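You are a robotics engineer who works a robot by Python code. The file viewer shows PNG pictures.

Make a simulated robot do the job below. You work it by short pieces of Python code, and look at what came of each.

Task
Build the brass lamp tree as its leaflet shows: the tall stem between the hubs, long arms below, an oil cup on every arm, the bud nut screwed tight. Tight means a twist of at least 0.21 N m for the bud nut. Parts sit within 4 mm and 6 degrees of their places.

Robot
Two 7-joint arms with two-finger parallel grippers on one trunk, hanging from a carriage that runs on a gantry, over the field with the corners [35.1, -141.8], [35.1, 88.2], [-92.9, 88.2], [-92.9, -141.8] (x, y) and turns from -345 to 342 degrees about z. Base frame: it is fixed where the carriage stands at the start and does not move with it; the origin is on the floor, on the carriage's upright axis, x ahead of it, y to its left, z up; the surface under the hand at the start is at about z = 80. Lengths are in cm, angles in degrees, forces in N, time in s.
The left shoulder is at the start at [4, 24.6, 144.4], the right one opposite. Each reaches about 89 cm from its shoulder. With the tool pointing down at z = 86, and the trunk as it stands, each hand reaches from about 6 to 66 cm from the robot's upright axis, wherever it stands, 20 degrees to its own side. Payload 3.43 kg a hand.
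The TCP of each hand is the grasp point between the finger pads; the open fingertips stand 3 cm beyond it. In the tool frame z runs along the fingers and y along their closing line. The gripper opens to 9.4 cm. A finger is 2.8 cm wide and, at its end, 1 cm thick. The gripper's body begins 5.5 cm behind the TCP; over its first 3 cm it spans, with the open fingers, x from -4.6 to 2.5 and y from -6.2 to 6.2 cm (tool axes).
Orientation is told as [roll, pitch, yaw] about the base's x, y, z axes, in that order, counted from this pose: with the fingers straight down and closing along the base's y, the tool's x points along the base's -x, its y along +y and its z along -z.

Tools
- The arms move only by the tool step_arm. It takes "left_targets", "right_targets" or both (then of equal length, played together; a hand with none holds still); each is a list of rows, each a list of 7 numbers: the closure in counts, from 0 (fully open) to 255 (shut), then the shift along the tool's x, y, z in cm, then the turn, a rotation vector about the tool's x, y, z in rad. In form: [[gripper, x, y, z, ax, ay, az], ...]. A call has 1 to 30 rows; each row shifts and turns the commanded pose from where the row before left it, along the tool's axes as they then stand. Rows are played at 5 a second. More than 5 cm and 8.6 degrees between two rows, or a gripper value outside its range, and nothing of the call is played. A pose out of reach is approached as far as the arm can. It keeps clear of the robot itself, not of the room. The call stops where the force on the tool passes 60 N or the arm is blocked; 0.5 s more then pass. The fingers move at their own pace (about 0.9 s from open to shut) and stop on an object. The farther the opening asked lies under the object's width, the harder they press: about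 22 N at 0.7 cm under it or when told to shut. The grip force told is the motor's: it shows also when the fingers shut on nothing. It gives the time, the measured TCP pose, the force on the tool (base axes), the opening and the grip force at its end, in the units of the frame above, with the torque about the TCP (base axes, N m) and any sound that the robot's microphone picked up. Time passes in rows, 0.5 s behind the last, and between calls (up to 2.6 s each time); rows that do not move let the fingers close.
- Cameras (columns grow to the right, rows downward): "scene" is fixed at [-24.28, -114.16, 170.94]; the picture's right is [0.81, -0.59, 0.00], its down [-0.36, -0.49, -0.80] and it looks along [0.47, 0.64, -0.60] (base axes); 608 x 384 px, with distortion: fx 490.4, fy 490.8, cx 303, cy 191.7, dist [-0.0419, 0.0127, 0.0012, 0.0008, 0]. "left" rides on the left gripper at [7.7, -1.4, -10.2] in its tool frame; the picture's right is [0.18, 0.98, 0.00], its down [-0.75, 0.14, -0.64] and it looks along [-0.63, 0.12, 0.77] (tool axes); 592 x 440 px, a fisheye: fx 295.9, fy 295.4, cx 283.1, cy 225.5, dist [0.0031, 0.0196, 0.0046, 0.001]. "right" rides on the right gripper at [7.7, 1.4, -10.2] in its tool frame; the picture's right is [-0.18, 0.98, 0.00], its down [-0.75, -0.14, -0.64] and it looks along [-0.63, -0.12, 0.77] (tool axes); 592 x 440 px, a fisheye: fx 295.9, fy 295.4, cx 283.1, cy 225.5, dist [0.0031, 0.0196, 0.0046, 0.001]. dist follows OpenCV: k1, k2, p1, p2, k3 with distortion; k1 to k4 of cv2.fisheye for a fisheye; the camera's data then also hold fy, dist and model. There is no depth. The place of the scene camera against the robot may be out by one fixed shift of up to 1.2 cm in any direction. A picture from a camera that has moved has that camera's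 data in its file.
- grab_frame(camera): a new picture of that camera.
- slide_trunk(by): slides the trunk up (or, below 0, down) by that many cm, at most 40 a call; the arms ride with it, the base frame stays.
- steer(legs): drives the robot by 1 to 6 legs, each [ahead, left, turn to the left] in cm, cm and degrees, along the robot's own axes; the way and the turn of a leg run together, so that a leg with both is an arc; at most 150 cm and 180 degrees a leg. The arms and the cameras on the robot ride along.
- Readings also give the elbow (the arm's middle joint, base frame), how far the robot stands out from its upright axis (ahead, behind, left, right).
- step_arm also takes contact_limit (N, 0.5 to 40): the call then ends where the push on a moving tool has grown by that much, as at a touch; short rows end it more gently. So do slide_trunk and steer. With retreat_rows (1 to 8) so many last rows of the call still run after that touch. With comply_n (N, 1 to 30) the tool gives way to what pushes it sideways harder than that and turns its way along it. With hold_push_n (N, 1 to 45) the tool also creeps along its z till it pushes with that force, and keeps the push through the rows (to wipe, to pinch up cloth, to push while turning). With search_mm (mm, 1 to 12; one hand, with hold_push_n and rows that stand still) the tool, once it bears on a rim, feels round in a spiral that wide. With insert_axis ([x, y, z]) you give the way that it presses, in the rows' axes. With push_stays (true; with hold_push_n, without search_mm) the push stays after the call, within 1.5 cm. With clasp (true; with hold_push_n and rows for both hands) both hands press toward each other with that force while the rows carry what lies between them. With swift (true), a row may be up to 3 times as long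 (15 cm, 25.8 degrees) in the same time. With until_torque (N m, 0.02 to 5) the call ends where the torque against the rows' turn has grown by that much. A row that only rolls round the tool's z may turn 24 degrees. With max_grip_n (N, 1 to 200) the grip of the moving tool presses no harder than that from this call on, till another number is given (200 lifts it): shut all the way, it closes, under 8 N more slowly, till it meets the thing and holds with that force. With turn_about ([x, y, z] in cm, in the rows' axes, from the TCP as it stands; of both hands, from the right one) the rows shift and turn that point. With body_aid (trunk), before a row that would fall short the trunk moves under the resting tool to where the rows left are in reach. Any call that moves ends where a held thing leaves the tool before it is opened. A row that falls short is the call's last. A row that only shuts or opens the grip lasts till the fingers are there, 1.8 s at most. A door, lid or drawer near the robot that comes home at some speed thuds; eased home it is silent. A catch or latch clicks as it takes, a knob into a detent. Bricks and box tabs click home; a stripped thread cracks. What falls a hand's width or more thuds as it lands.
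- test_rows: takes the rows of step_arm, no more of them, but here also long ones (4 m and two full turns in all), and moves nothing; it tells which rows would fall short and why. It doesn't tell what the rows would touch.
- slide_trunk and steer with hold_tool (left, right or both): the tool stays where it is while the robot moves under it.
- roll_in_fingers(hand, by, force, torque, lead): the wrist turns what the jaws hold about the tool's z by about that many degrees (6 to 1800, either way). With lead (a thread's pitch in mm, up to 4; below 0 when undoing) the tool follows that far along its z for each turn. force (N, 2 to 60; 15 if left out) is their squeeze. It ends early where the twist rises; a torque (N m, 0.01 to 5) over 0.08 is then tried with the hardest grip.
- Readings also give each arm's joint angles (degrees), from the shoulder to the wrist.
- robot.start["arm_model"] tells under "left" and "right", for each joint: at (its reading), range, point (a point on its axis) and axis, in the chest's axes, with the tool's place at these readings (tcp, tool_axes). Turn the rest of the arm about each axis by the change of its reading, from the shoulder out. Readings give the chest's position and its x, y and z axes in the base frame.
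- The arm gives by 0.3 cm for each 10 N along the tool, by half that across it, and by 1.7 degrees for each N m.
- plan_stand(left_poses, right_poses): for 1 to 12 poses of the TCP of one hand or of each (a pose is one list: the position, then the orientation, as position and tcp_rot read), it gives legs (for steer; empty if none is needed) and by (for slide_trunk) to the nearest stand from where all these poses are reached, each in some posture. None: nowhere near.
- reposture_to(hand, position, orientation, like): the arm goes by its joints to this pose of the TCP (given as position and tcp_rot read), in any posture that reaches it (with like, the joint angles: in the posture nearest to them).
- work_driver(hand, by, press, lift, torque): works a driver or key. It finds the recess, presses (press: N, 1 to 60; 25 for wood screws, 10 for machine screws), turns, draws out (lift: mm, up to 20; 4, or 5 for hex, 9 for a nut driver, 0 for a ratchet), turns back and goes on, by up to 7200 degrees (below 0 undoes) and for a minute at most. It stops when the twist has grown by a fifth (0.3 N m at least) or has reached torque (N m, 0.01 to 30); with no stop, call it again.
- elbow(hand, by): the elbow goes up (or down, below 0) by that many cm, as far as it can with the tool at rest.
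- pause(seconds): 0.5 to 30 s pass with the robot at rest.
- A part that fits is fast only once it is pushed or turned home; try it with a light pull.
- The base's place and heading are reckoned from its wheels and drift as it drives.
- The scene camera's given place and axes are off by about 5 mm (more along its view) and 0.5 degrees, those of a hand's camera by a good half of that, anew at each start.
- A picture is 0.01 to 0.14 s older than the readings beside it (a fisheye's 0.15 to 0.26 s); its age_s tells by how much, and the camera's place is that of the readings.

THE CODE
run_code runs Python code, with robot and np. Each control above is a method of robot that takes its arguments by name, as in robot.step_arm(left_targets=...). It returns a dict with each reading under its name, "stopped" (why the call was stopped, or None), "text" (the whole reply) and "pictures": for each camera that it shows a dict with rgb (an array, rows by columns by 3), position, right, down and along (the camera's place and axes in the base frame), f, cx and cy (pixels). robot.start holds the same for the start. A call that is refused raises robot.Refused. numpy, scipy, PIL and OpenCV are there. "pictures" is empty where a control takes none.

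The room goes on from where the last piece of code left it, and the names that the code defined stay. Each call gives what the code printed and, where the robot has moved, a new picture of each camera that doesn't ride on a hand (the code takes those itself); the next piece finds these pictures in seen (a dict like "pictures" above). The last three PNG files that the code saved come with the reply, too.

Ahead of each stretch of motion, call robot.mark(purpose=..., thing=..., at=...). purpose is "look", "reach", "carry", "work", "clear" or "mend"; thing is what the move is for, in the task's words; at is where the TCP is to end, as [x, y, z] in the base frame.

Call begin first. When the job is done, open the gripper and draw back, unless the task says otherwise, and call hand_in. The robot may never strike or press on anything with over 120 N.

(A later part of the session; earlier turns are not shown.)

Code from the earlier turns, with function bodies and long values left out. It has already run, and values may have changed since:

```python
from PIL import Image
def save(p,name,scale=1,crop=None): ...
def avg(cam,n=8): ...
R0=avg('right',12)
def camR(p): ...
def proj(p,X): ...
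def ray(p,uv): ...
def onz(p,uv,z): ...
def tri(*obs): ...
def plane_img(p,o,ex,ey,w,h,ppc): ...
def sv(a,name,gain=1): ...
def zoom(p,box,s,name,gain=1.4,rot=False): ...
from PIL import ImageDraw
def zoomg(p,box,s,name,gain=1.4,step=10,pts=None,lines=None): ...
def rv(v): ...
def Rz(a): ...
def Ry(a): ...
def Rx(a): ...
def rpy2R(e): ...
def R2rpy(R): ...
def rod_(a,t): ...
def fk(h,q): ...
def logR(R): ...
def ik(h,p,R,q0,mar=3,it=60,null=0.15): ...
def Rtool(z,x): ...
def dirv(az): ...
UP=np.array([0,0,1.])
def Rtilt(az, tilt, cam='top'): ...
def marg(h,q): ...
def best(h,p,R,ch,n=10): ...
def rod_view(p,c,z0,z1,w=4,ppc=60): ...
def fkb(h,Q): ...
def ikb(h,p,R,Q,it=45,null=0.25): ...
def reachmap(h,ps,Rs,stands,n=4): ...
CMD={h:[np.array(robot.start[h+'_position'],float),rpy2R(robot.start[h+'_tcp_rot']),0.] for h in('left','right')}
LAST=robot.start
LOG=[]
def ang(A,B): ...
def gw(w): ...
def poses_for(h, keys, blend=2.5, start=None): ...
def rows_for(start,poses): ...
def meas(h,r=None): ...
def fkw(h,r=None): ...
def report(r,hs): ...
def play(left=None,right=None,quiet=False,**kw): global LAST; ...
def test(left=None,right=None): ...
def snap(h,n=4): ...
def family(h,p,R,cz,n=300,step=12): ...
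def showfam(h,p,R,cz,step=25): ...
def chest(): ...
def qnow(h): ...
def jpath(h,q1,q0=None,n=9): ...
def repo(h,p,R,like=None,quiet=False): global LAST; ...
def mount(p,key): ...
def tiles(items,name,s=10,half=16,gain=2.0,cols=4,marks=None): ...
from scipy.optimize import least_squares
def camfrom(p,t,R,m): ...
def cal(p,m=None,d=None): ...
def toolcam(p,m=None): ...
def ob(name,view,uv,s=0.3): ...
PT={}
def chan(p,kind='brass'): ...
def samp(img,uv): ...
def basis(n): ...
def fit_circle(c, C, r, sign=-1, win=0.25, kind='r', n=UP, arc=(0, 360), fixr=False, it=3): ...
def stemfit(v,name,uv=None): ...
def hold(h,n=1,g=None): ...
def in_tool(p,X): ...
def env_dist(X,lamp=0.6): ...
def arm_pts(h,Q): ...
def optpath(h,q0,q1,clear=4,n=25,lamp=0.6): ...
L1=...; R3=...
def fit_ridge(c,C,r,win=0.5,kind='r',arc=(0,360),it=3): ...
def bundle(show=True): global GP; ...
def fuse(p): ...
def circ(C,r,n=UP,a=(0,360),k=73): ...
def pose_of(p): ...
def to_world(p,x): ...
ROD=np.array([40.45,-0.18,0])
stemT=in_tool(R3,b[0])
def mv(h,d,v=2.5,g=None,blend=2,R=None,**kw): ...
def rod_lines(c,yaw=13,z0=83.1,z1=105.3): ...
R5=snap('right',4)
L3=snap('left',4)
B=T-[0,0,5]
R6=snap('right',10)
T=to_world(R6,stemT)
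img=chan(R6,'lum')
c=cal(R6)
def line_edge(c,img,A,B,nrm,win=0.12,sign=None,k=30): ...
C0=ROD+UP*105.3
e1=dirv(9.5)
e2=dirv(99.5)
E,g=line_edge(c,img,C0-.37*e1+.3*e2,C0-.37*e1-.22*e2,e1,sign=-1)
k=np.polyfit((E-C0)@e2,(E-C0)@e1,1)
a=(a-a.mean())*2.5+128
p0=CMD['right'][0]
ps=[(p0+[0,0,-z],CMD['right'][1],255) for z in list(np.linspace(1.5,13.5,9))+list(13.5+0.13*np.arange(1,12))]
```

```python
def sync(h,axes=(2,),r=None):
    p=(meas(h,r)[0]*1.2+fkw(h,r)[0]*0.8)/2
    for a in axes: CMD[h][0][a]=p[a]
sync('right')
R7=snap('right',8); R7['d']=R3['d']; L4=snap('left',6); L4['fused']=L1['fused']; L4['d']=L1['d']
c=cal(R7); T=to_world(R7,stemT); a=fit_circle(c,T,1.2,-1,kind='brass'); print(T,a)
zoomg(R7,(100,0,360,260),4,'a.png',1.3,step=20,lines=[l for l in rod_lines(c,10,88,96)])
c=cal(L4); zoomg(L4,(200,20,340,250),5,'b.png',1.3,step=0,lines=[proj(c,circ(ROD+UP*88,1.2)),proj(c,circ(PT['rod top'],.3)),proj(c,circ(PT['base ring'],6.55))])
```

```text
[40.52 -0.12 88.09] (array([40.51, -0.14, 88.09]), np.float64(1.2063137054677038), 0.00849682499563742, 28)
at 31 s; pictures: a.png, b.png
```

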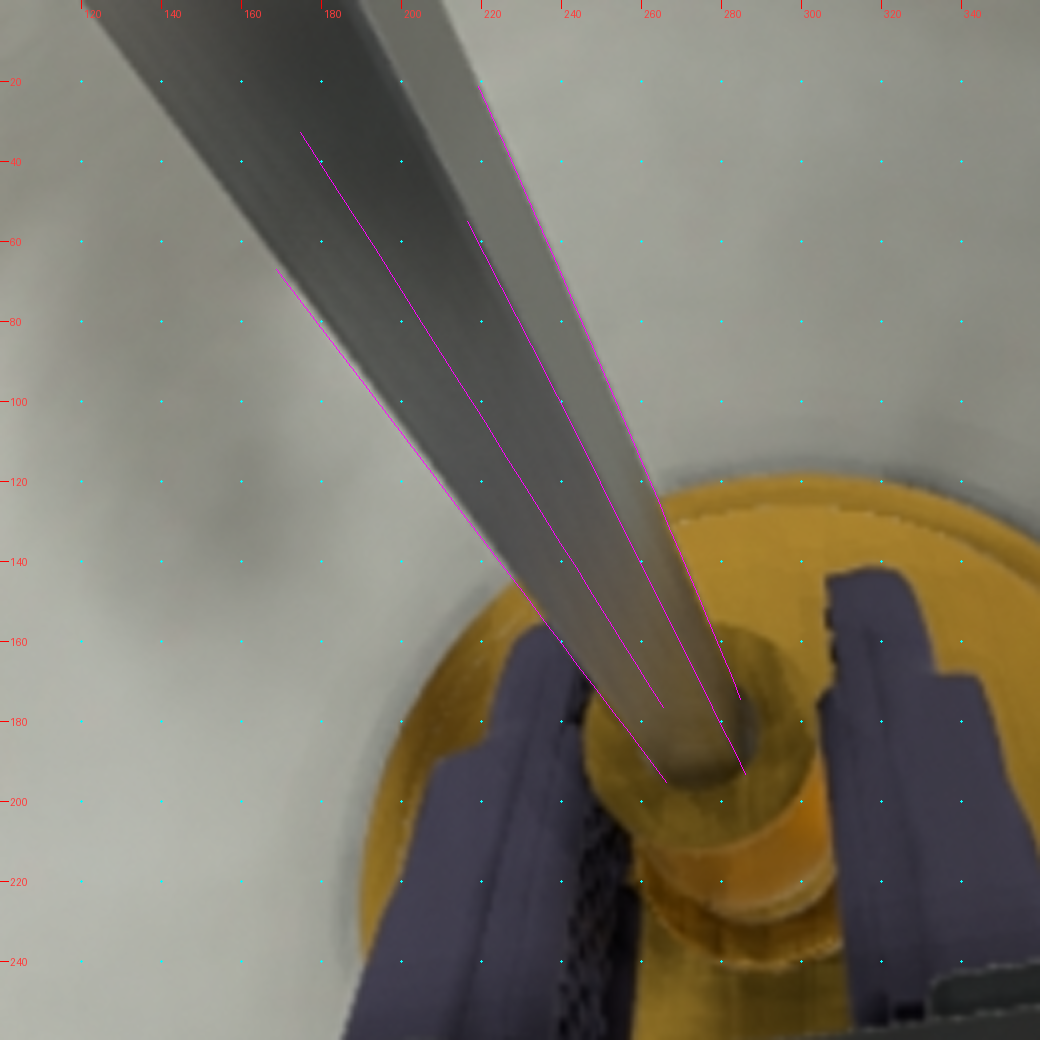

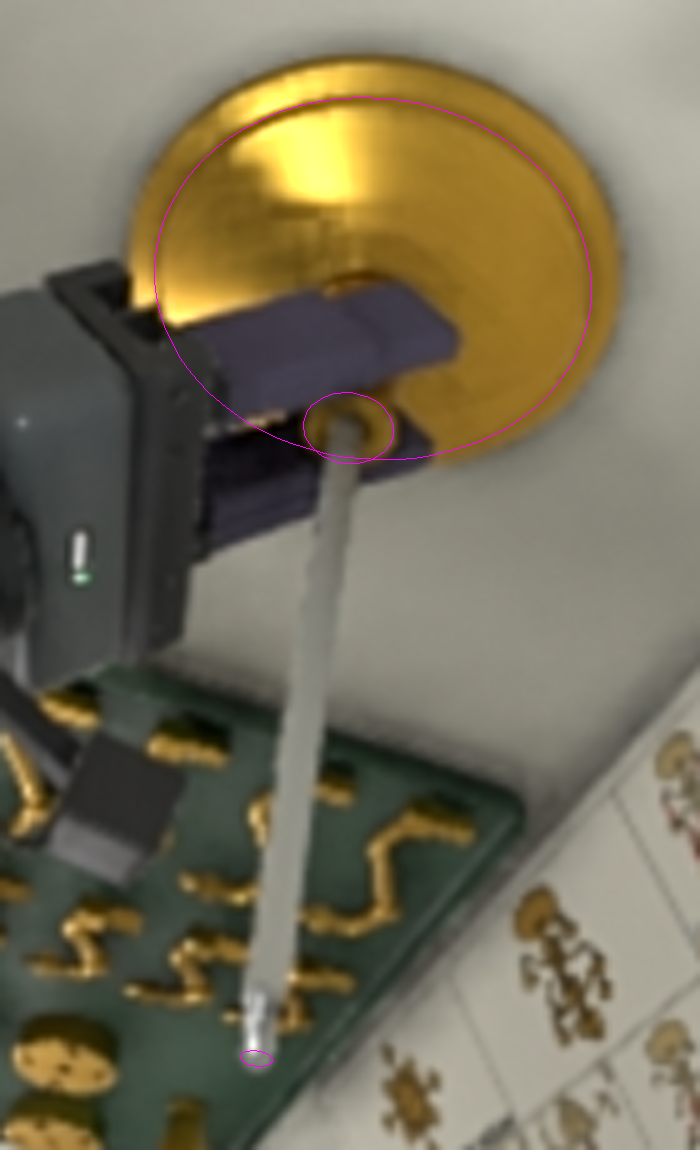

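```python
c=cal(R7); img=chan(R7,'lum'); obsE=[]
for k,sg in ((1,None),(2,None),(3,None)):
    q=ROD+dirv(10+45+90*k)*0.566; v=q[:2]-c['position'][:2]; nr=np.array([-v[1],v[0],0])/np.linalg.norm(v)
    E,g=line_edge(c,img,q+UP*92.5,q+UP*96.5,nr,win=.1); obsE.append((k,np.median(E,0)[:2]))
def rr(x):
    out=[]
    for k,E in obsE:
        q=x[:2]+dirv(x[2]+45+90*k)[:2]*0.566; a=q-c['position'][:2]; b=E-c['position'][:2]; out.append((a[0]*b[1]-a[1]*b[0])/np.linalg.norm(b)/0.005)
    return np.r_[out,(x[:2]-[40.51,-0.14])/0.04]
s_=least_squares(rr,[40.5,-.15,10]); print('rod',s_.x,s_.fun)
hy=np.degrees(np.arctan2(*((PT['hubA +x']-PT['hubA -x'])[1::-1]))); hy2=np.degrees(np.arctan2(*((PT['hubA +y']-PT['hubA -y'])[1::-1])))-90; print('hub yaw',hy,hy2)
Rg=Rtilt(0,50); pg=np.array([PT['hubA c'][0]-0.9,PT['hubA c'][1],83.58]); p0=CMD['right'][0]
robot.mark(purpose='clear',thing='short stem',at=list(p0-dirv(13)*4.5+UP*2))
s1=poses_for('right',[(None,None,gw(5.2),-1),(None,None,None,-1.5),(p0-dirv(13)*5+UP*2.5,None,None,2.2)],blend=1.5)
r=play(right=s1)
robot.mark(purpose='reach',thing='round hub',at=list(pg))
s2=poses_for('right',[([36,-20,92],Rtilt(8,50),gw(7.6)),(pg+[-2.5,0,6.5],Rg,None),(pg+[0,0,2.5],None,None,2.5),(pg,None,None,1.2)])
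t=test(right=s2)
if 'every row' in t['text']:
    r=play(right=s2); R8=snap('right',6); zoomg(R8,(130,60,450,290),4,'a.png',1.3,pts=proj(cal(R8),[PT['hubA '+k] for k in('c','+x','-x','+y','-y')]))
```

```text
rod [40.52 -0.14 10.43] [-0.11  0.04  0.03  0.28 -0.1 ]
hub yaw -0.08874297911612777 -0.30638703563201375
t 33.7 stopped: None chest [-0.11, -0.07, 144.55] []
right cmd [34.97 -1.43 89.43] meas-cmd [-0.08 -0.08 -0.12] [0.1  0.13 0.35] fk-cmd [-0.26 -0.16 -0.  ] [0.05 0.06 0.09]
   F [0.4, 0.7, 0.5] T [-0.01, 0.03, 0.01] w 5.26 fg 0.1 q [  60    8 -146   97   38  -75  -80]
test n=19: every row is in reach
t 38.0 stopped: None chest [-0.03, -0.05, 144.64] []
right cmd [ 41.93 -51.77  83.58] meas-cmd [ 0.11 -0.07 -0.03] [ 0.  -0.1  0.1] fk-cmd [ 0.02 -0.1  -0.09] [ 0.   -0.06  0.09]
   F [-0.3, 0.3, 1.2] T [0.0, -0.02, -0.02] w 7.63 fg 0.0 q [  38   60 -118   67   36  -12  -82]
at 38 s; pictures: scene, a.png
```

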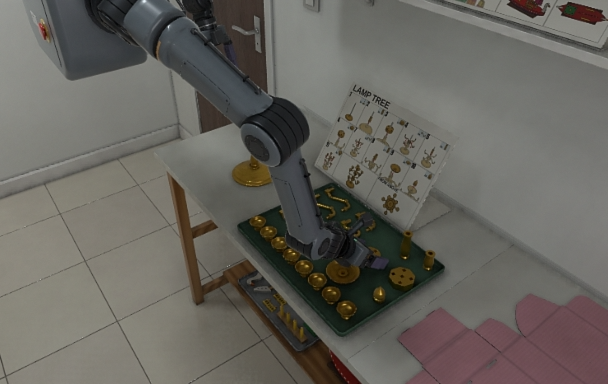

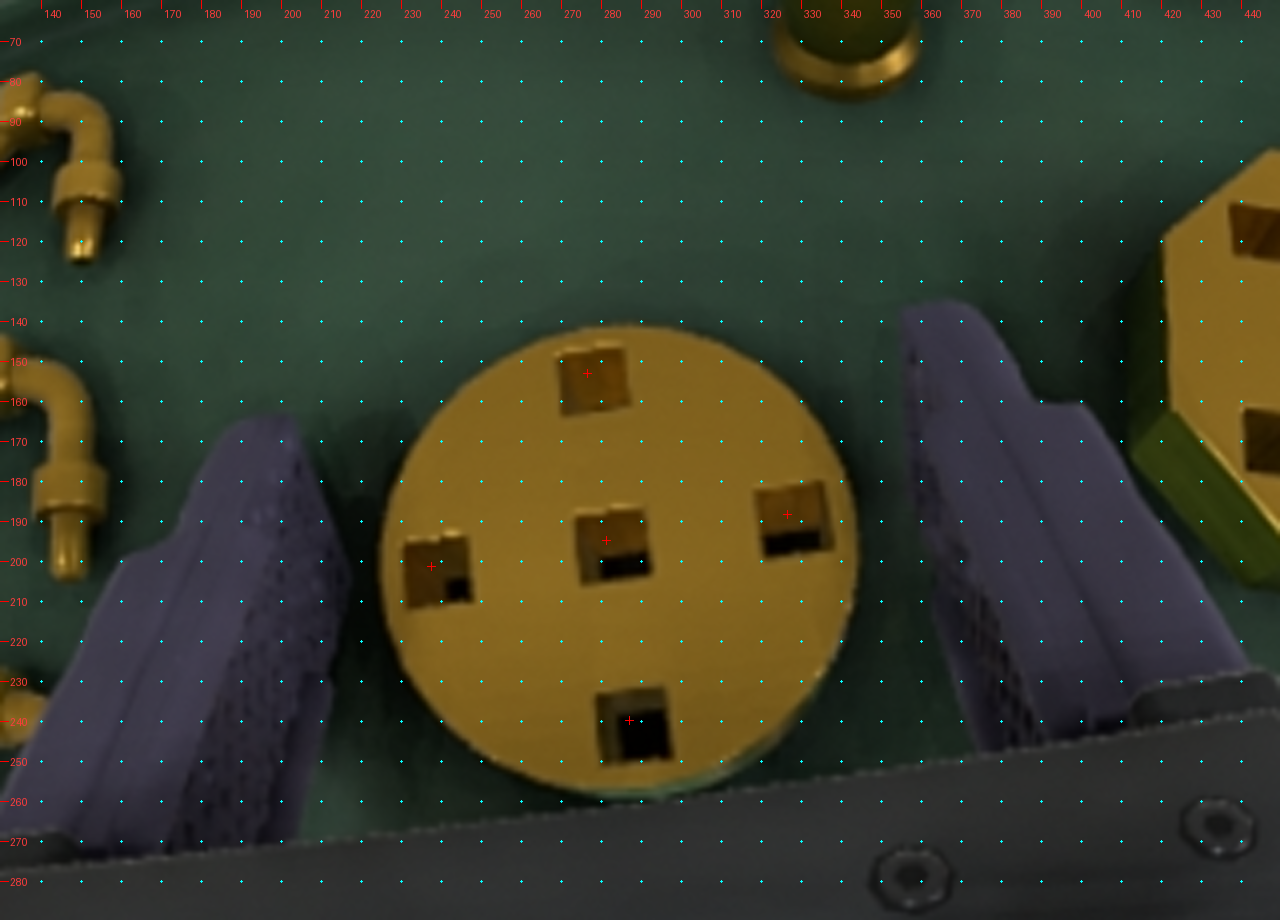

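```python
def fit_hub(c,C,yaw,n=UP,diag=False,use=(0,1,2,3,4),free6=False,side=0.88,rs=2.2,it=3,kind='r',show=False,win=0.16):
    # pose of a hub's top face from the edges of its square holes
    img=chan(c,kind); C=np.array(C,float); R=rv(np.cross(UP,n))@Rz(yaw)
    cen=[np.zeros(3)]+[dirv(90*k+(45 if diag else 0))*rs for k in range(4)]
    for _ in range(it):
        UV=[];L=[];N=[]
        for j in use:
            for k in range(4):
                nr=dirv(90*k); tg=dirv(90*k+90); A=cen[j]+nr*side/2-tg*.28; B=A+tg*.56
                E,g=line_edge(c,img,C+R@A,C+R@B,R@nr,win=win,sign=1,k=7)
                for e,gg in zip(E,g):
                    if gg>0.25: UV.append(proj(c,e)); L.append(cen[j]); N.append(nr)
        UV=np.array(UV);L=np.array(L);N=np.array(N); D=ray(c,UV); o=np.array(c['position'])
        def f(x):
            R2=rv(x[3:6])@R; C2=C+x[:3]; nn=R2[:,2]; X=o+D*(((C2-o)@nn)/(D@nn))[:,None]
            r=(((X-C2)@R2-L)*N).sum(1)-x[6]/2
            return np.r_[r,x[2]*(0.02 if free6 else 10),x[3:5]*(0.02 if free6==True else 100)]
        s=least_squares(f,np.r_[np.zeros(6),side],loss='cauchy',f_scale=0.015); C=C+s.x[:3]; R=rv(s.x[3:6])@R; side=s.x[6]; win=max(0.1,win*.7)
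    yaw=np.degrees(np.arctan2(R[1,0],R[0,0]))
    if show: print('hub',C,'yaw',round(yaw,2),'normal',np.degrees(R[:2,2]),'side',round(side,3),'res',round(np.median(np.abs(s.fun)),4),len(UV))
    return C,yaw,R
def hub_lines(c,C,R,diag=False,side=.88):
    cen=[np.zeros(3)]+[dirv(90*k+(45 if diag else 0))*2.2 for k in range(4)]
    return [proj(c,[C+R@(q+dirv(45+90*k)*side*.7071) for k in range(5)]) for q in cen]
c=cal(R8); C,yaw,Rh=fit_hub(c,PT['hubA c']-[.06,.06,0],-.2,show=True); fit_hub(c,C,yaw,free6='z',show=True); fit_hub(c,C,yaw,free6=True,show=True)
hub0=in_tool(R8,C)
r=play(right=hold('right',1,255))
robot.mark(purpose='carry',thing='round hub',at=[39.6,-0.3,89.3])
Rr=Rtilt(10.6,50); p0=CMD['right'][0]
pr1=ROD-dirv(10.6)*0.9+dirv(280.6)*3+UP*(108.3+3.35)
s=poses_for('right',[(p0+[0,0,4],None,None,1.8),([41,-28,103],Rr,None),([40.5,-12,111],Rr,None),(pr1,Rr,None,2.5)])
t=test(right=s)
if 'every row' in t['text']:
    r=play(right=s); R9=snap('right',8); L5=snap('left',6); L5['fused']=L1['fused']; L5['d']=L1['d']
    c=cal(R9); C,yaw,Rh=fit_hub(c,to_world(R9,hub0),10.4,show=True); fit_hub(c,C,yaw,free6='z',show=True); C6,_,R6_=fit_hub(c,C,yaw,free6=True,show=True); print(hub0,in_tool(R9,C))
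    zoomg(R9,(190,110,380,280),6,'a.png',1.3,step=0,lines=hub_lines(c,C,Rh))
    c=cal(L5); zoomg(L5,(190,190,310,290),9,'b.png',1.3,step=0,lines=[proj(c,circ(C-UP*2,3)),proj(c,circ(PT['rod top'],.3))])
```

```text
hub [ 42.76 -51.82  82.26] yaw -0.35 normal [0. 0.] side 0.855 res 0.0109 140
hub [ 42.79 -51.81  82.16] yaw -0.37 normal [0. 0.] side 0.862 res 0.0103 140
hub [ 42.78 -51.82  82.21] yaw -0.35 normal [1.59 0.35] side 0.862 res 0.0082 140
t 39.2 stopped: None chest [-0.03, -0.04, 144.64] []
right cmd [ 41.93 -51.77  83.58] meas-cmd [ 0.1  -0.08 -0.04] [ 0.  -0.1  0.1] fk-cmd [-0.05 -0.11 -0.12] [-0.03 -0.07  0.01]
   F [0.5, -1.0, -0.2] T [0.02, -0.08, 0.0] w 5.86 fg 21.8 q [  38   60 -118   67   36  -12  -82]
test n=20: every row is in reach
t 43.7 stopped: None chest [-0.04, -0.05, 144.59] []
right cmd [ 40.12  -3.29 111.65] meas-cmd [-0.06  0.11 -0.  ] [ 0.11  0.12 -0.05] fk-cmd [-0.11 -0.05 -0.03] [ 0.11  0.22 -0.15]
   F [-0.7, -0.1, -5.0] T [0.0, 0.04, 0.0] w 5.86 fg 22.4 q [  63   32 -114  129   37  -86 -114]
hub [ 40.84  -3.11 110.38] yaw 10.11 normal [ 0. -0.] side 0.921 res 0.0217 120
hub [ 40.82  -3.13 110.49] yaw 10.09 normal [0. 0.] side 0.901 res 0.0206 118
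hub [ 40.8   -3.14 110.58] yaw 10.17 normal [1.79 0.65] side 0.887 res 0.0165 118
[-0.49 -0.01  1.43] [-0.48 -0.03  1.44]
at 44 s; pictures: scene, a.png, b.png
```

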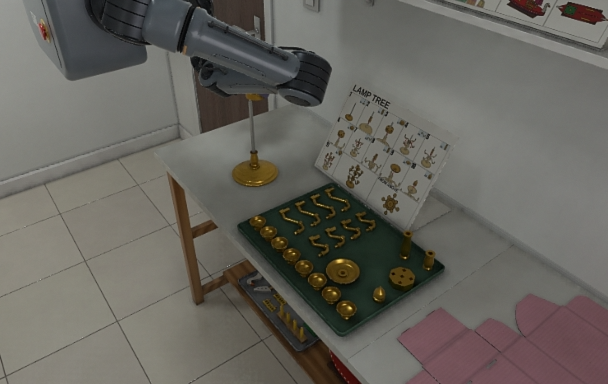

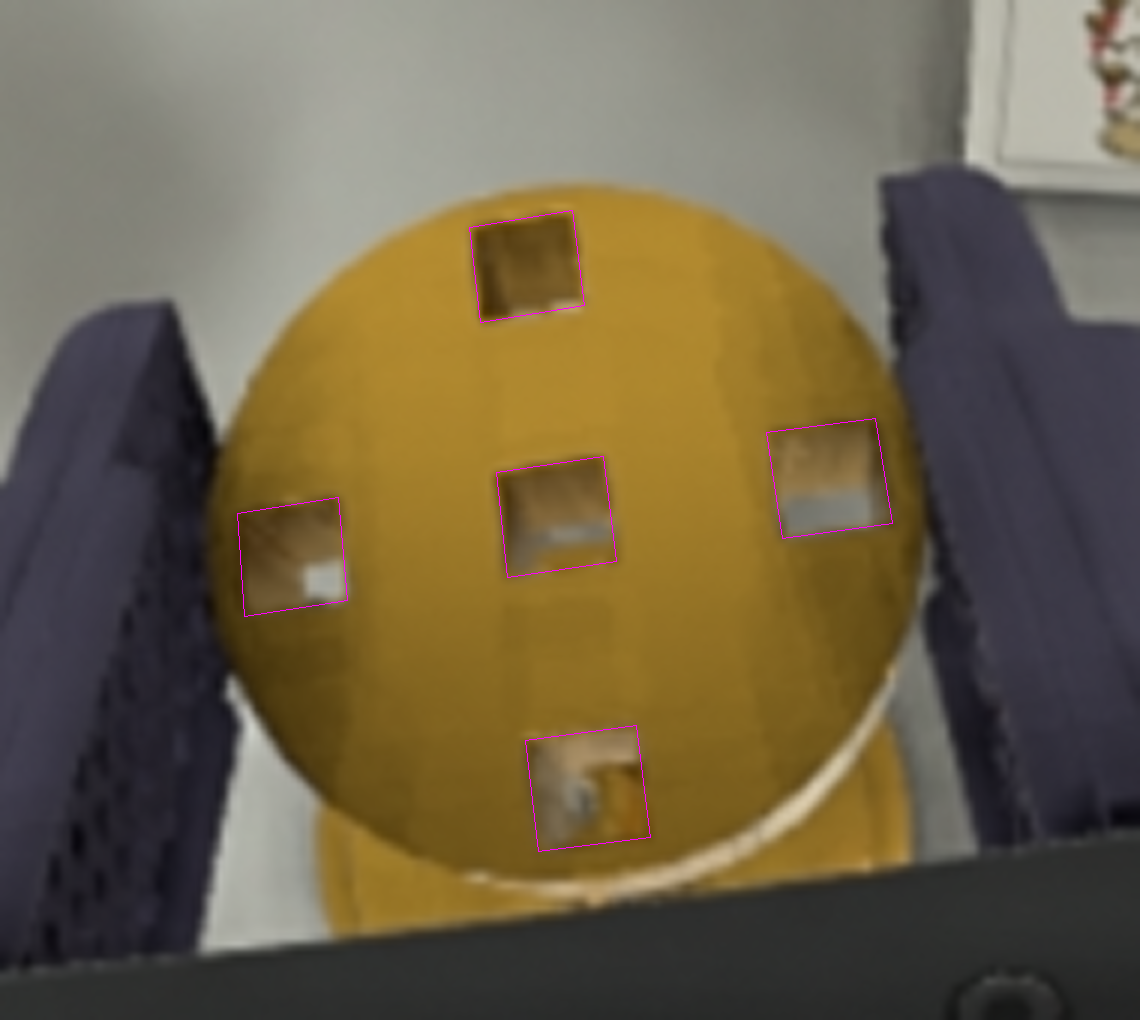

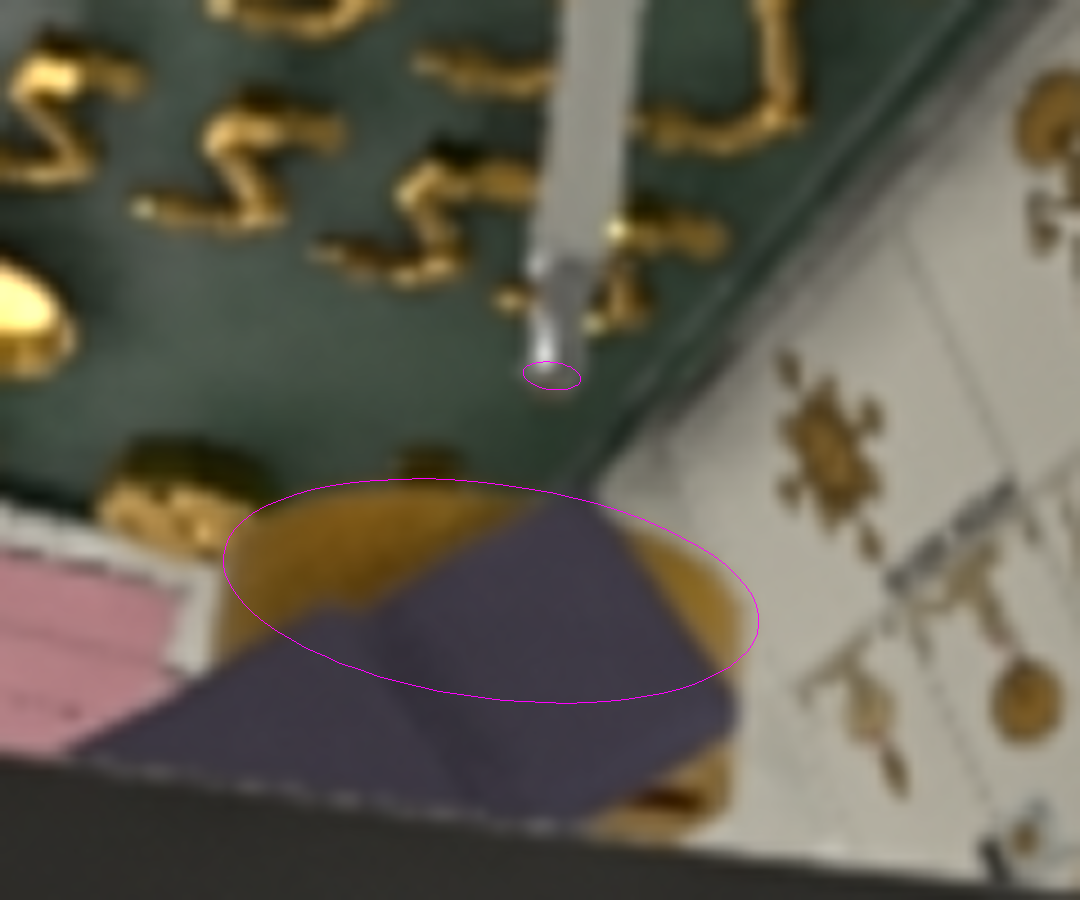

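```python
hubT=in_tool(R9,C); p0=CMD['right'][0]; d=np.array([40.45-40.82,-0.18+3.12,0]); Rr=Rtilt(10.8,50)
r=play(right=poses_for('right',[(p0+d+[0,0,-0.2],Rr,None,1.4),(p0+d+[0,0,-0.9],None,None,0.7)],blend=2))
def lsnap(n=6):
    p=snap('left',n); p['fused']=L1['fused']; p['d']=L1['d']; return p
R10=snap('right',6); L6=lsnap(8)
def side_profile(c,C,z0,z1,w=8,ppc=100):
    d=np.array(c['position'])-np.array([C[0],C[1],0]); az=np.degrees(np.arctan2(d[1],d[0])); ex=dirv(az+90)
    return plane_img(c,np.array([C[0],C[1],z1])-ex*w/2,ex,-UP,w,z1-z0,ppc),ex
def svgrid(a,name,ppc,gain=1.3,xs=(),ys=()):
    im=Image.fromarray(np.clip(a*gain,0,255).astype(np.uint8)); d=ImageDraw.Draw(im)
    for x in xs: d.line([x*ppc,0,x*ppc,im.height],fill=(255,0,255))
    for y in ys: d.line([0,y*ppc,im.width,y*ppc],fill=(0,255,255))
    im.save(name)
a,ex=side_profile(cal(L6),ROD,103,111,ppc=130); print(ex); svgrid(a,'a.png',130,xs=(4-3.02,4-.4,4+.4,4+3.02),ys=(1.5,3.5))
c=cal(R10); C=to_world(R10,hubT); print(C)
zoomg(R10,(190,110,380,280),6,'b.png',1.3,step=0,lines=rod_lines(c,10.4,88,100))
```

```text
t 45.1 stopped: None chest [-0.05, -0.04, 144.59] []
right cmd [ 39.75  -0.35 110.75] meas-cmd [-0.07  0.   -0.11] [ 0.11  0.12 -0.15] fk-cmd [-0.11  0.01 -0.09] [ 0.09  0.19 -0.33]
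   F [-0.4, 0.5, -4.1] T [0.01, -0.01, 0.02] w 5.86 fg 22.6 q [  63   26 -114  125   36  -88 -111]
[-0.97 -0.25  0.  ]
[ 40.49  -0.19 109.41]
at 45 s; pictures: scene, a.png, b.png
```

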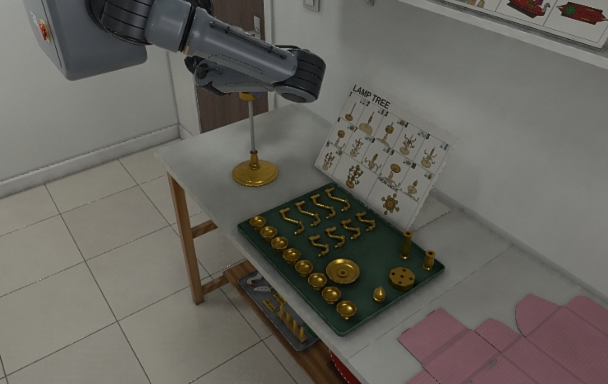

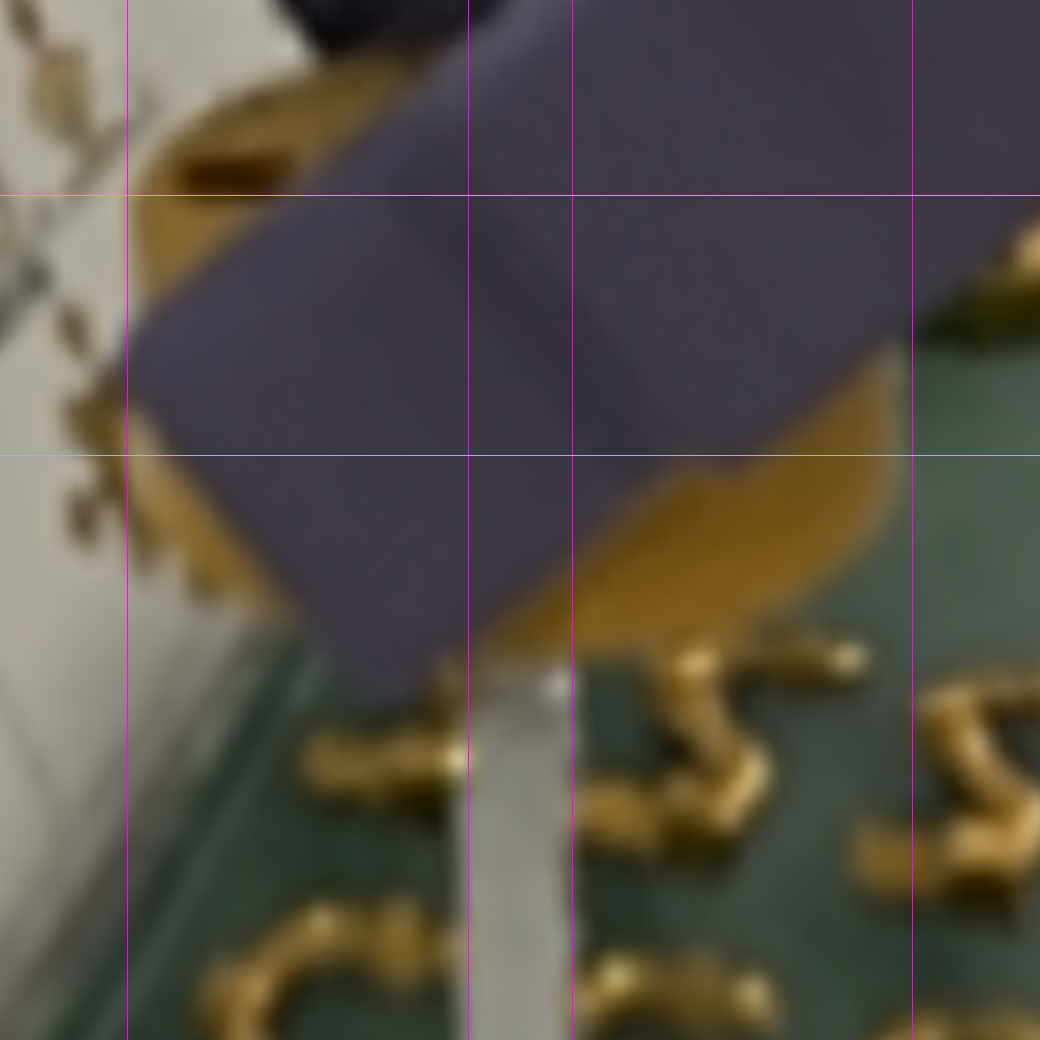

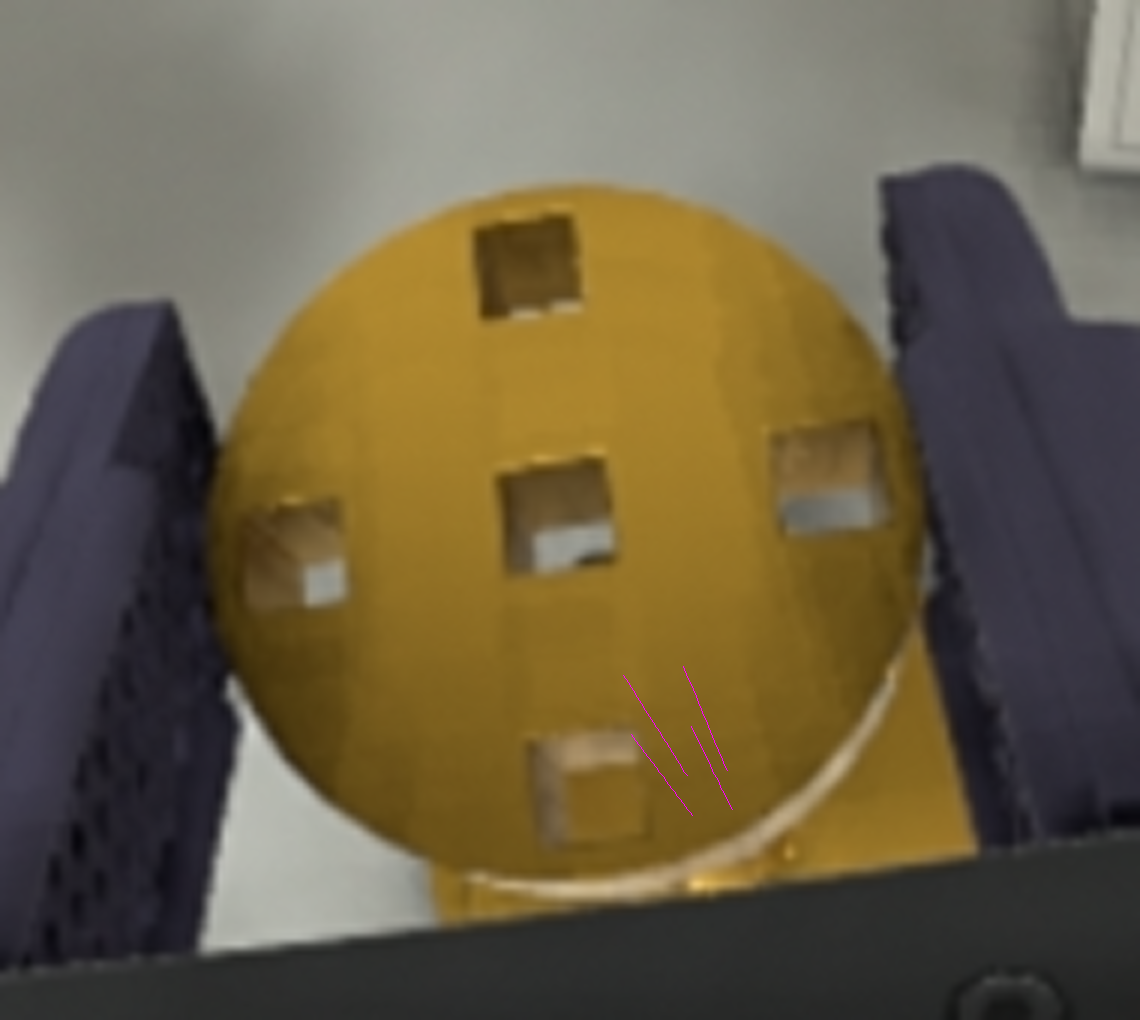

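```python
def down(h,steps,lim=3,g=None,quiet=False,**kw):
    p0,R,g0=CMD[h]; p0=p0.copy(); z=0; ps=[]
    for dist,st in steps:
        n=max(1,int(round(dist/st)))
        for i in range(n): z+=dist/n; ps.append((p0-UP*z,R,g0 if g is None else g))
    global LAST
    r=robot.step_arm(**{h+'_targets':rows_for(CMD[h],ps)},contact_limit=lim,**kw); LAST=r; CMD[h][0]=ps[-1][0].copy(); CMD[h][2]=ps[-1][2]
    if r['stopped']: sync(h)
    LOG.append((r,{k:[np.copy(x) for x in CMD[k]] for k in CMD}))
    if not quiet: report(r,[h]); print('went down',round(p0[2]-CMD[h][0][2],2),'of',round(z,2))
    return r
r=down('right',[(1.4,0.2)])
R11=snap('right',8); c=cal(R11); C=to_world(R11,hubT); C,yaw,Rh=fit_hub(c,C,10.4,use=(1,2,3,4),show=True); print(in_tool(R11,C))
zoomg(R11,(255,170,315,230),16,'a.png',1.3,step=0,lines=hub_lines(c,C,Rh)+[proj(c,circ([C[0],C[1],107.03],.21))])
```

```text
t 47.0 stopped: None chest [-0.04, -0.04, 144.59] []
right cmd [ 39.75  -0.35 109.35] meas-cmd [-0.08  0.03  0.17] [ 0.11  0.12 -0.15] fk-cmd [-0.05 -0.05  0.09] [ 0.04  0.14 -0.24]
   F [0.6, -0.3, -3.6] T [0.02, 0.0, 0.02] w 5.86 fg 21.7 q [  63   26 -116  124   35  -87 -109]
went down 1.4 of 1.4
hub [ 40.51  -0.21 108.14] yaw 10.12 normal [0. 0.] side 0.92 res 0.0218 88
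[-0.49 -0.02  1.43]
at 47 s; pictures: scene, a.png
```

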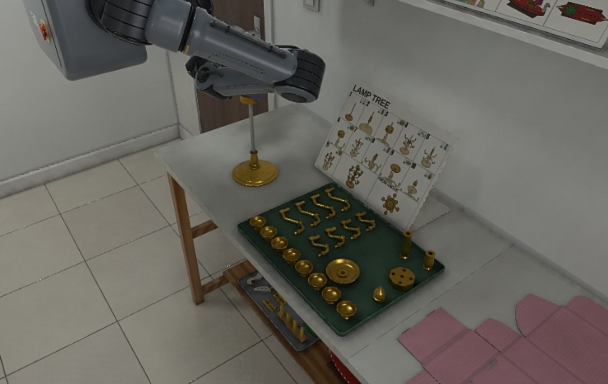

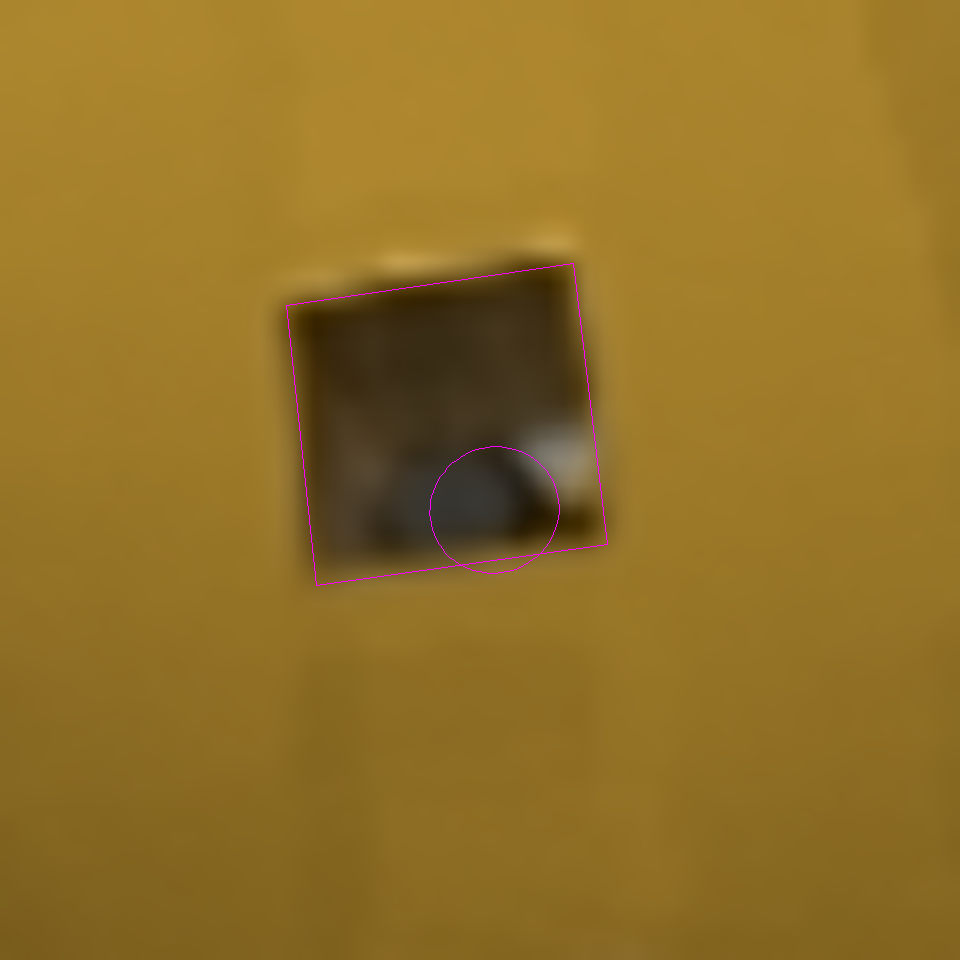

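```python
def guarded(h,pts,lim=3,quiet=False,g=None,R=None,**kw):
    # pts: list of (offset from the present pose, step length)
    global LAST
    p0,R0_,g0=CMD[h]; p0=p0.copy(); a=np.zeros(3); ps=[]
    for b,st in pts:
        b=np.array(b,float); n=max(1,int(round(np.linalg.norm(b-a)/st)))
        ps+=[(p0+a+(b-a)*(i+1)/n,R0_ if R is None else R,g0 if g is None else g) for i in range(n)]; a=b
    r=robot.step_arm(**{h+'_targets':rows_for(CMD[h],ps)},contact_limit=lim,**kw); LAST=r
    if r['stopped']:
        import re; k=int(re.search(r'row (\d+)',r['stopped']).group(1)); k=min(k,len(ps)-1)
        CMD[h]=[ps[k][0].copy(),ps[k][1].copy(),ps[k][2]]; sync(h)
    else: CMD[h]=[ps[-1][0].copy(),ps[-1][1].copy(),ps[-1][2]]
    LOG.append((r,{k:[np.copy(x) for x in CMD[k]] for k in CMD}))
    if not quiet: report(r,[h]); print('moved',CMD[h][0]-p0,'of',a)
    return r
e=dirv(100.6)*0.11
r=guarded('right',[(e-UP*0.3,0.15),(e-UP*1.6,0.13),(e-UP*2.6,0.25)],lim=3.5)
R12=snap('right',8); c=cal(R12); C=to_world(R12,hubT); C,yaw,Rh=fit_hub(c,C,10.4,use=(2,3,4),show=True); print(in_tool(R12,C))
zoomg(R12,(245,150,315,230),13,'a.png',1.3,step=0,lines=hub_lines(c,C,Rh)+[proj(c,circ([C[0],C[1],107.03],.21))])
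```

```text
t 48.7 stopped: stopped in row 6 (right hand): the force on the tool changed by as much as was asked; the commanded pose now lies on the row's line, as far along as the tool got chest [-0.04, -0.04, 144.59] []
right cmd [ 39.73  -0.25 108.92] meas-cmd [-0.1   0.03  0.01] [ 0.11  0.12 -0.15] fk-cmd [-0.02  0.09 -0.01] [ 0.21  0.2  -0.28]
   F [0.2, -0.5, -3.5] T [0.02, 0.03, -0.04] w 5.86 fg 21.9 q [  62   25 -116  123   35  -86 -108]
moved [-0.02  0.11 -0.43] of [-0.02  0.11 -2.6 ]
hub [ 40.48  -0.04 107.63] yaw 10.31 normal [ 0. -0.] side 0.937 res 0.0123 61
[-0.49 -0.03  1.43]
at 49 s; pictures: scene, a.png
```

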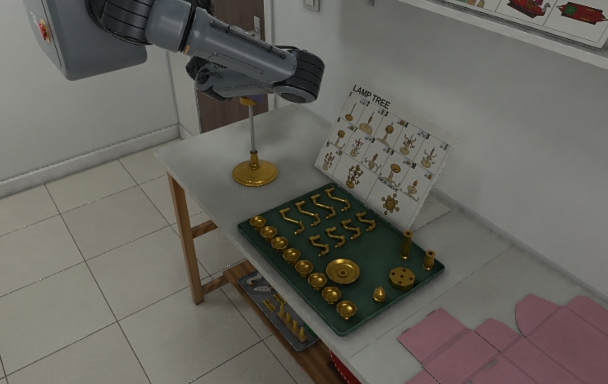

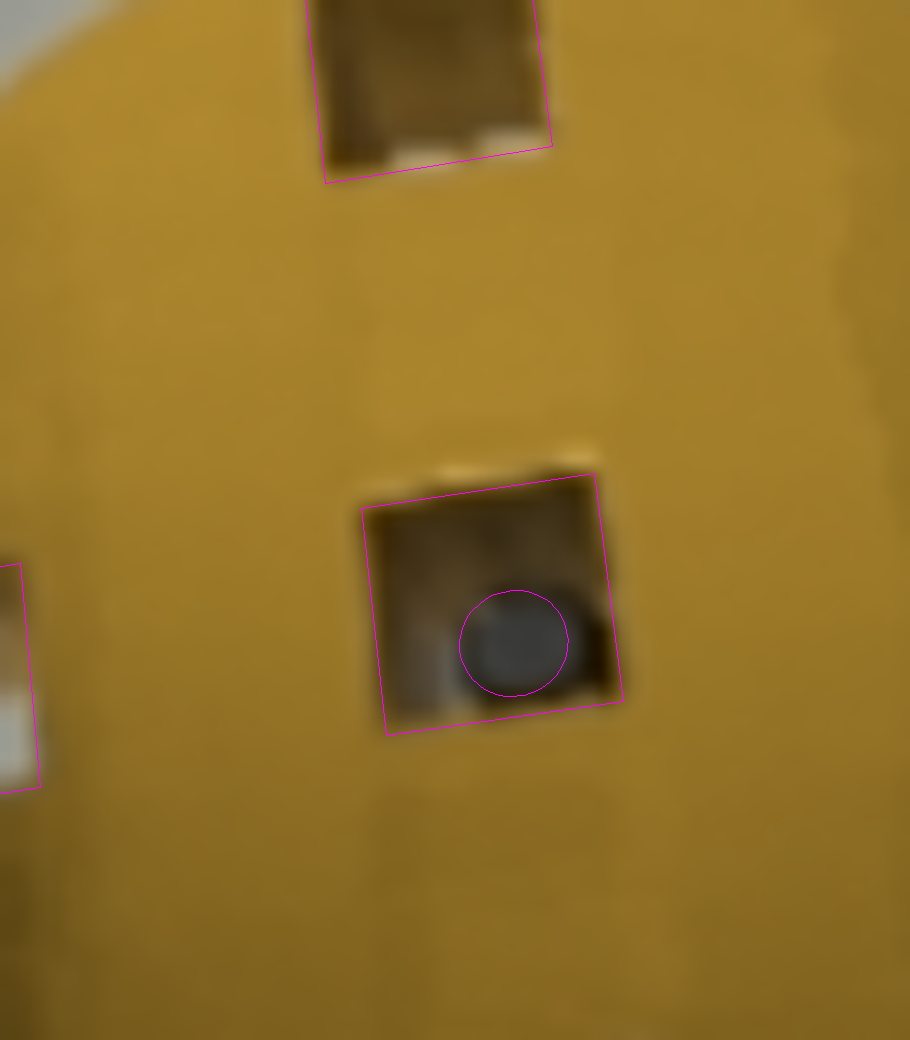

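```python
e=-dirv(100.6)*0.035
r=guarded('right',[(e-UP*0.1,0.1),(e-UP*1.0,0.1),(e-UP*2.4,0.25)],lim=6)
R12=snap('right',8); c=cal(R12); C=to_world(R12,hubT); C,yaw,Rh=fit_hub(c,C,10.4,use=(2,3,4),show=True); print(in_tool(R12,C))
zoomg(R12,(245,150,315,230),13,'a.png',1.3,step=0,lines=hub_lines(c,C,Rh)+[proj(c,circ([C[0],C[1],107.03],.21))])
```

```text
t 52.2 stopped: None chest [-0.04, -0.05, 144.59] []
right cmd [ 39.73  -0.28 106.52] meas-cmd [-0.11 -0.04 -0.03] [ 0.04  0.11 -0.22] fk-cmd [-0.08 -0.02 -0.02] [ 0.1   0.11 -0.27]
   F [-0.2, -0.5, -4.0] T [-0.01, 0.06, 0.0] w 5.86 fg 22.0 q [  63   24 -120  120   35  -84 -105]
moved [ 0.01 -0.03 -2.4 ] of [ 0.01 -0.03 -2.4 ]
hub [ 40.48  -0.14 105.21] yaw 10.34 normal [ 0. -0.] side 0.935 res 0.0108 54
[-0.49 -0.03  1.43]
at 52 s; pictures: scene, a.png
```

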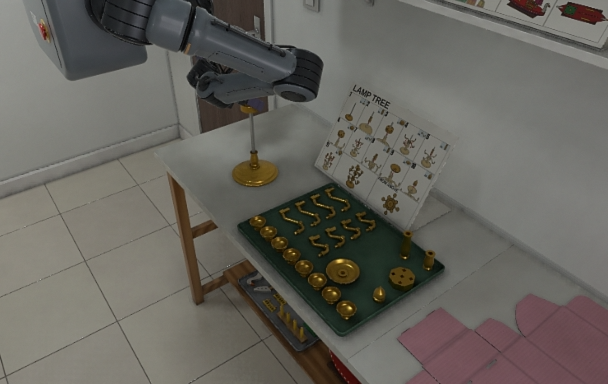

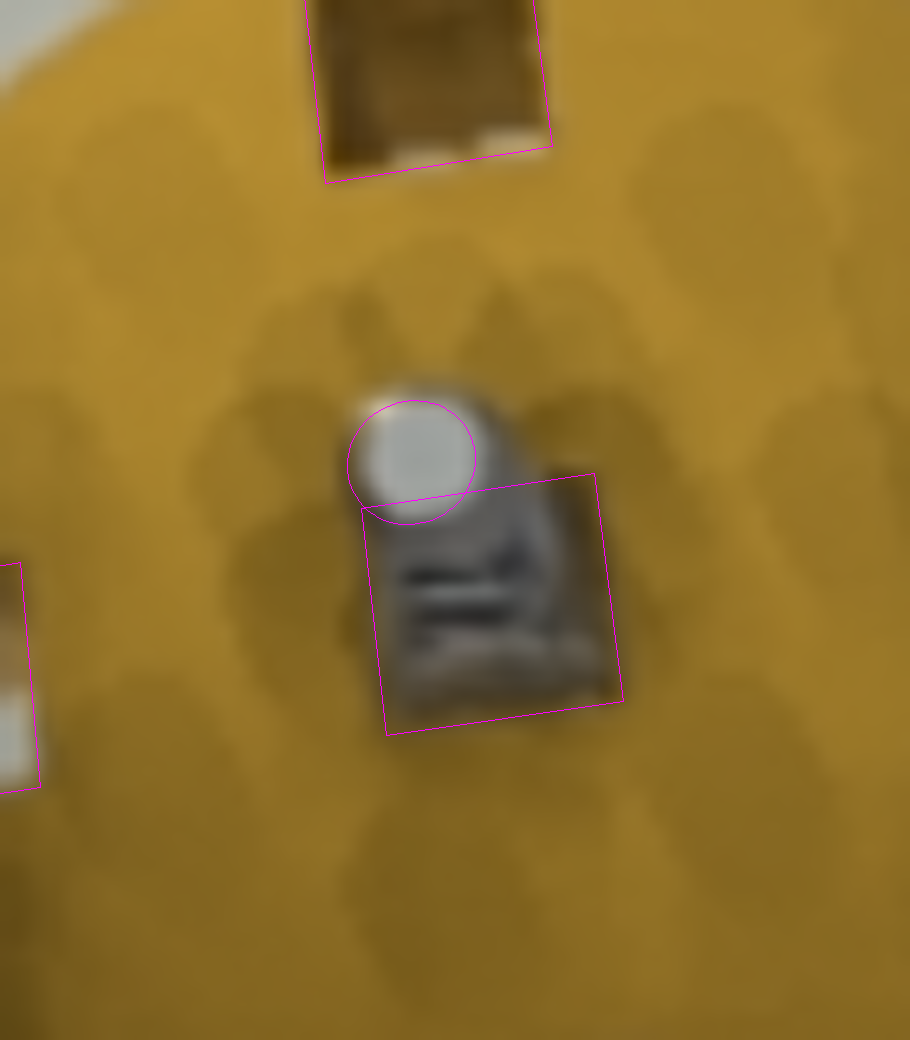

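```python
r=guarded('right',[(-UP*14.5,1.5),(-UP*15.8,0.14)],lim=6)
R13=snap('right',8); L7=lsnap(8); c=cal(R13); C=to_world(R13,hubT); C,yaw,Rh=fit_hub(c,C,10.4,use=(2,3,4),show=True); print(in_tool(R13,C))
c=cal(L7); zoomg(L7,(200,20,340,250),5,'b.png',1.3,step=0,lines=[proj(c,circ(ROD+UP*90,3)),proj(c,circ(PT['rod top'],.3)),proj(c,circ(PT['base ring'],6.55))])
```

```text
t 60.0 stopped: stopped in row 18 (right hand): the force on the tool changed by as much as was asked; the commanded pose now lies on the row's line, as far along as the tool got chest [0.08, -0.09, 144.72] []
right cmd [39.73 -0.28 91.42] meas-cmd [-0.02  0.17  0.01] [ 0.09  0.22 -0.25] fk-cmd [-0.01 -0.08 -0.02] [ 0.01  0.21 -0.24]
   F [-0.3, 0.5, -3.4] T [0.0, 0.01, 0.01] w 5.86 fg 21.2 q [  53   16 -128   95   37  -69  -96]
moved [  0.    0.  -15.1] of [ -0.   -0.  -15.8]
hub [40.51 -0.08 90.11] yaw 10.09 normal [ 0. -0.] side 0.889 res 0.0147 74
[-0.48 -0.03  1.44]
at 60 s; pictures: scene, b.png
```

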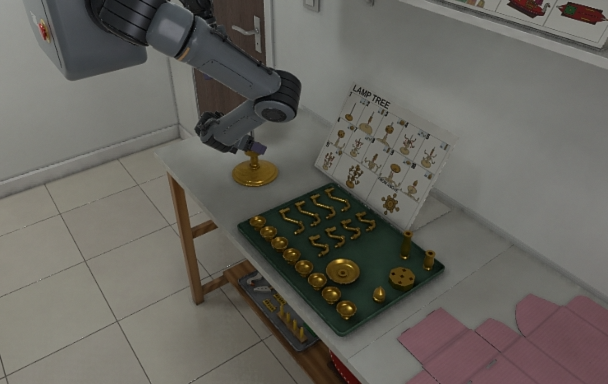

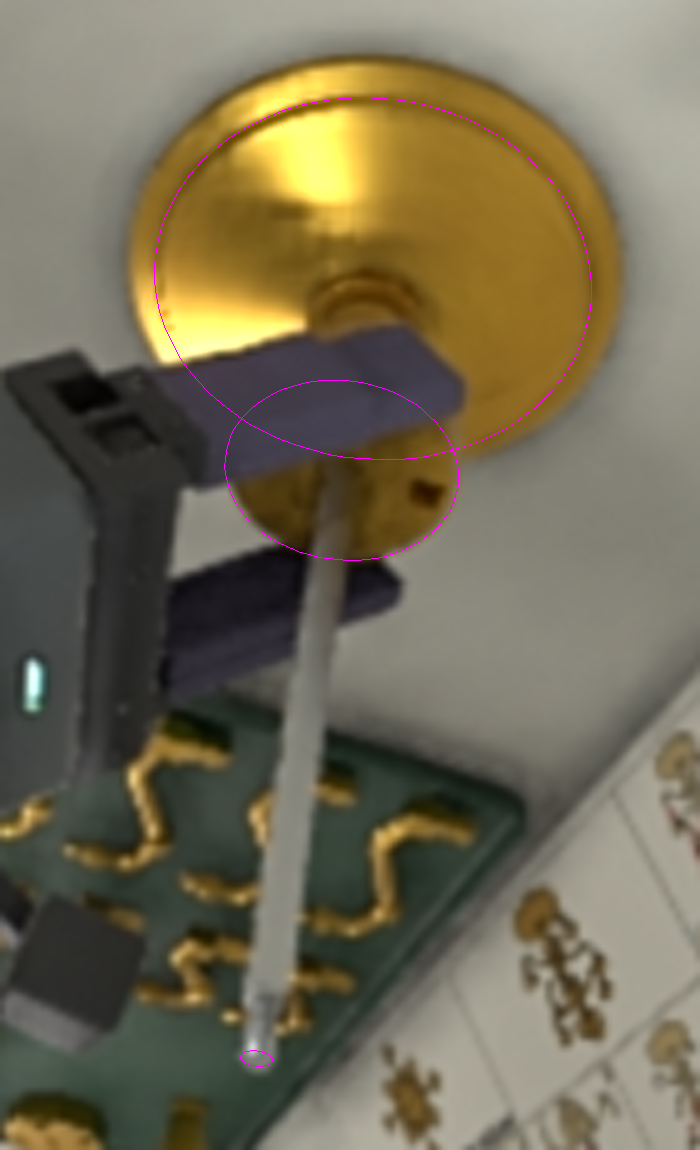

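```python
def arm_view(c,O,o,u,name=None,ppc=80,box=(-1.5,11,-2.5,4.2),gain=1.5,model=None):
    a=plane_img(c,np.array(O)+o*box[0]+u*box[3],o,-u,box[1]-box[0],box[3]-box[2],ppc)
    im=Image.fromarray(np.clip(a*gain,0,255).astype(np.uint8)); d=ImageDraw.Draw(im); f=lambda x,y:((x-box[0])*ppc,(box[3]-y)*ppc)
    for x in range(int(np.ceil(box[0])),int(box[1])+1):
        d.text((f(x,0)[0]+2,2),str(x),fill=(255,80,80))
        for y in range(int(np.ceil(box[2])),int(box[3])+1): X,Y=f(x,y); d.ellipse([X-1.5,Y-1.5,X+1.5,Y+1.5],fill=(0,255,255))
    for y in range(int(np.ceil(box[2])),int(box[3])+1): d.text((2,f(0,y)[1]),str(y),fill=(255,80,80))
    if model is not None:
        for l in model: d.line([f(*q) for q in l],fill=(255,0,255))
    if name: im.save(name)
    return im
def stack(ims,name,horiz=False):
    W=sum(i.width for i in ims) if horiz else max(i.width for i in ims); H=max(i.height for i in ims) if horiz else sum(i.height for i in ims)
    im=Image.new('RGB',(W,H)); k=0
    for i in ims: im.paste(i,(k,0) if horiz else (0,k)); k+=i.width if horiz else i.height
    im.save(name)
oT=dirv(-90.25); uT=dirv(179.75)
def armO(k): return np.array([PT[k+' blk'][0]+0.7,PT[k+' blk'][1],80.87])
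stack([arm_view(cal(R0),armO('L1'),oT,uT),arm_view(cal(R3),armO('L4'),oT,uT)],'a.png')
stack([arm_view(cal(R0),armO('S1'),oT,uT,box=(-1.5,7.5,-2.5,4.2)),arm_view(cal(R8),armO('S2'),oT,uT,box=(-1.5,7.5,-2.5,4.2))],'b.png')
zoomg(R8,(0,0,200,280),4,'c.png',1.4,step=0)
```

```text
at 60 s; pictures: a.png, b.png, c.png
```

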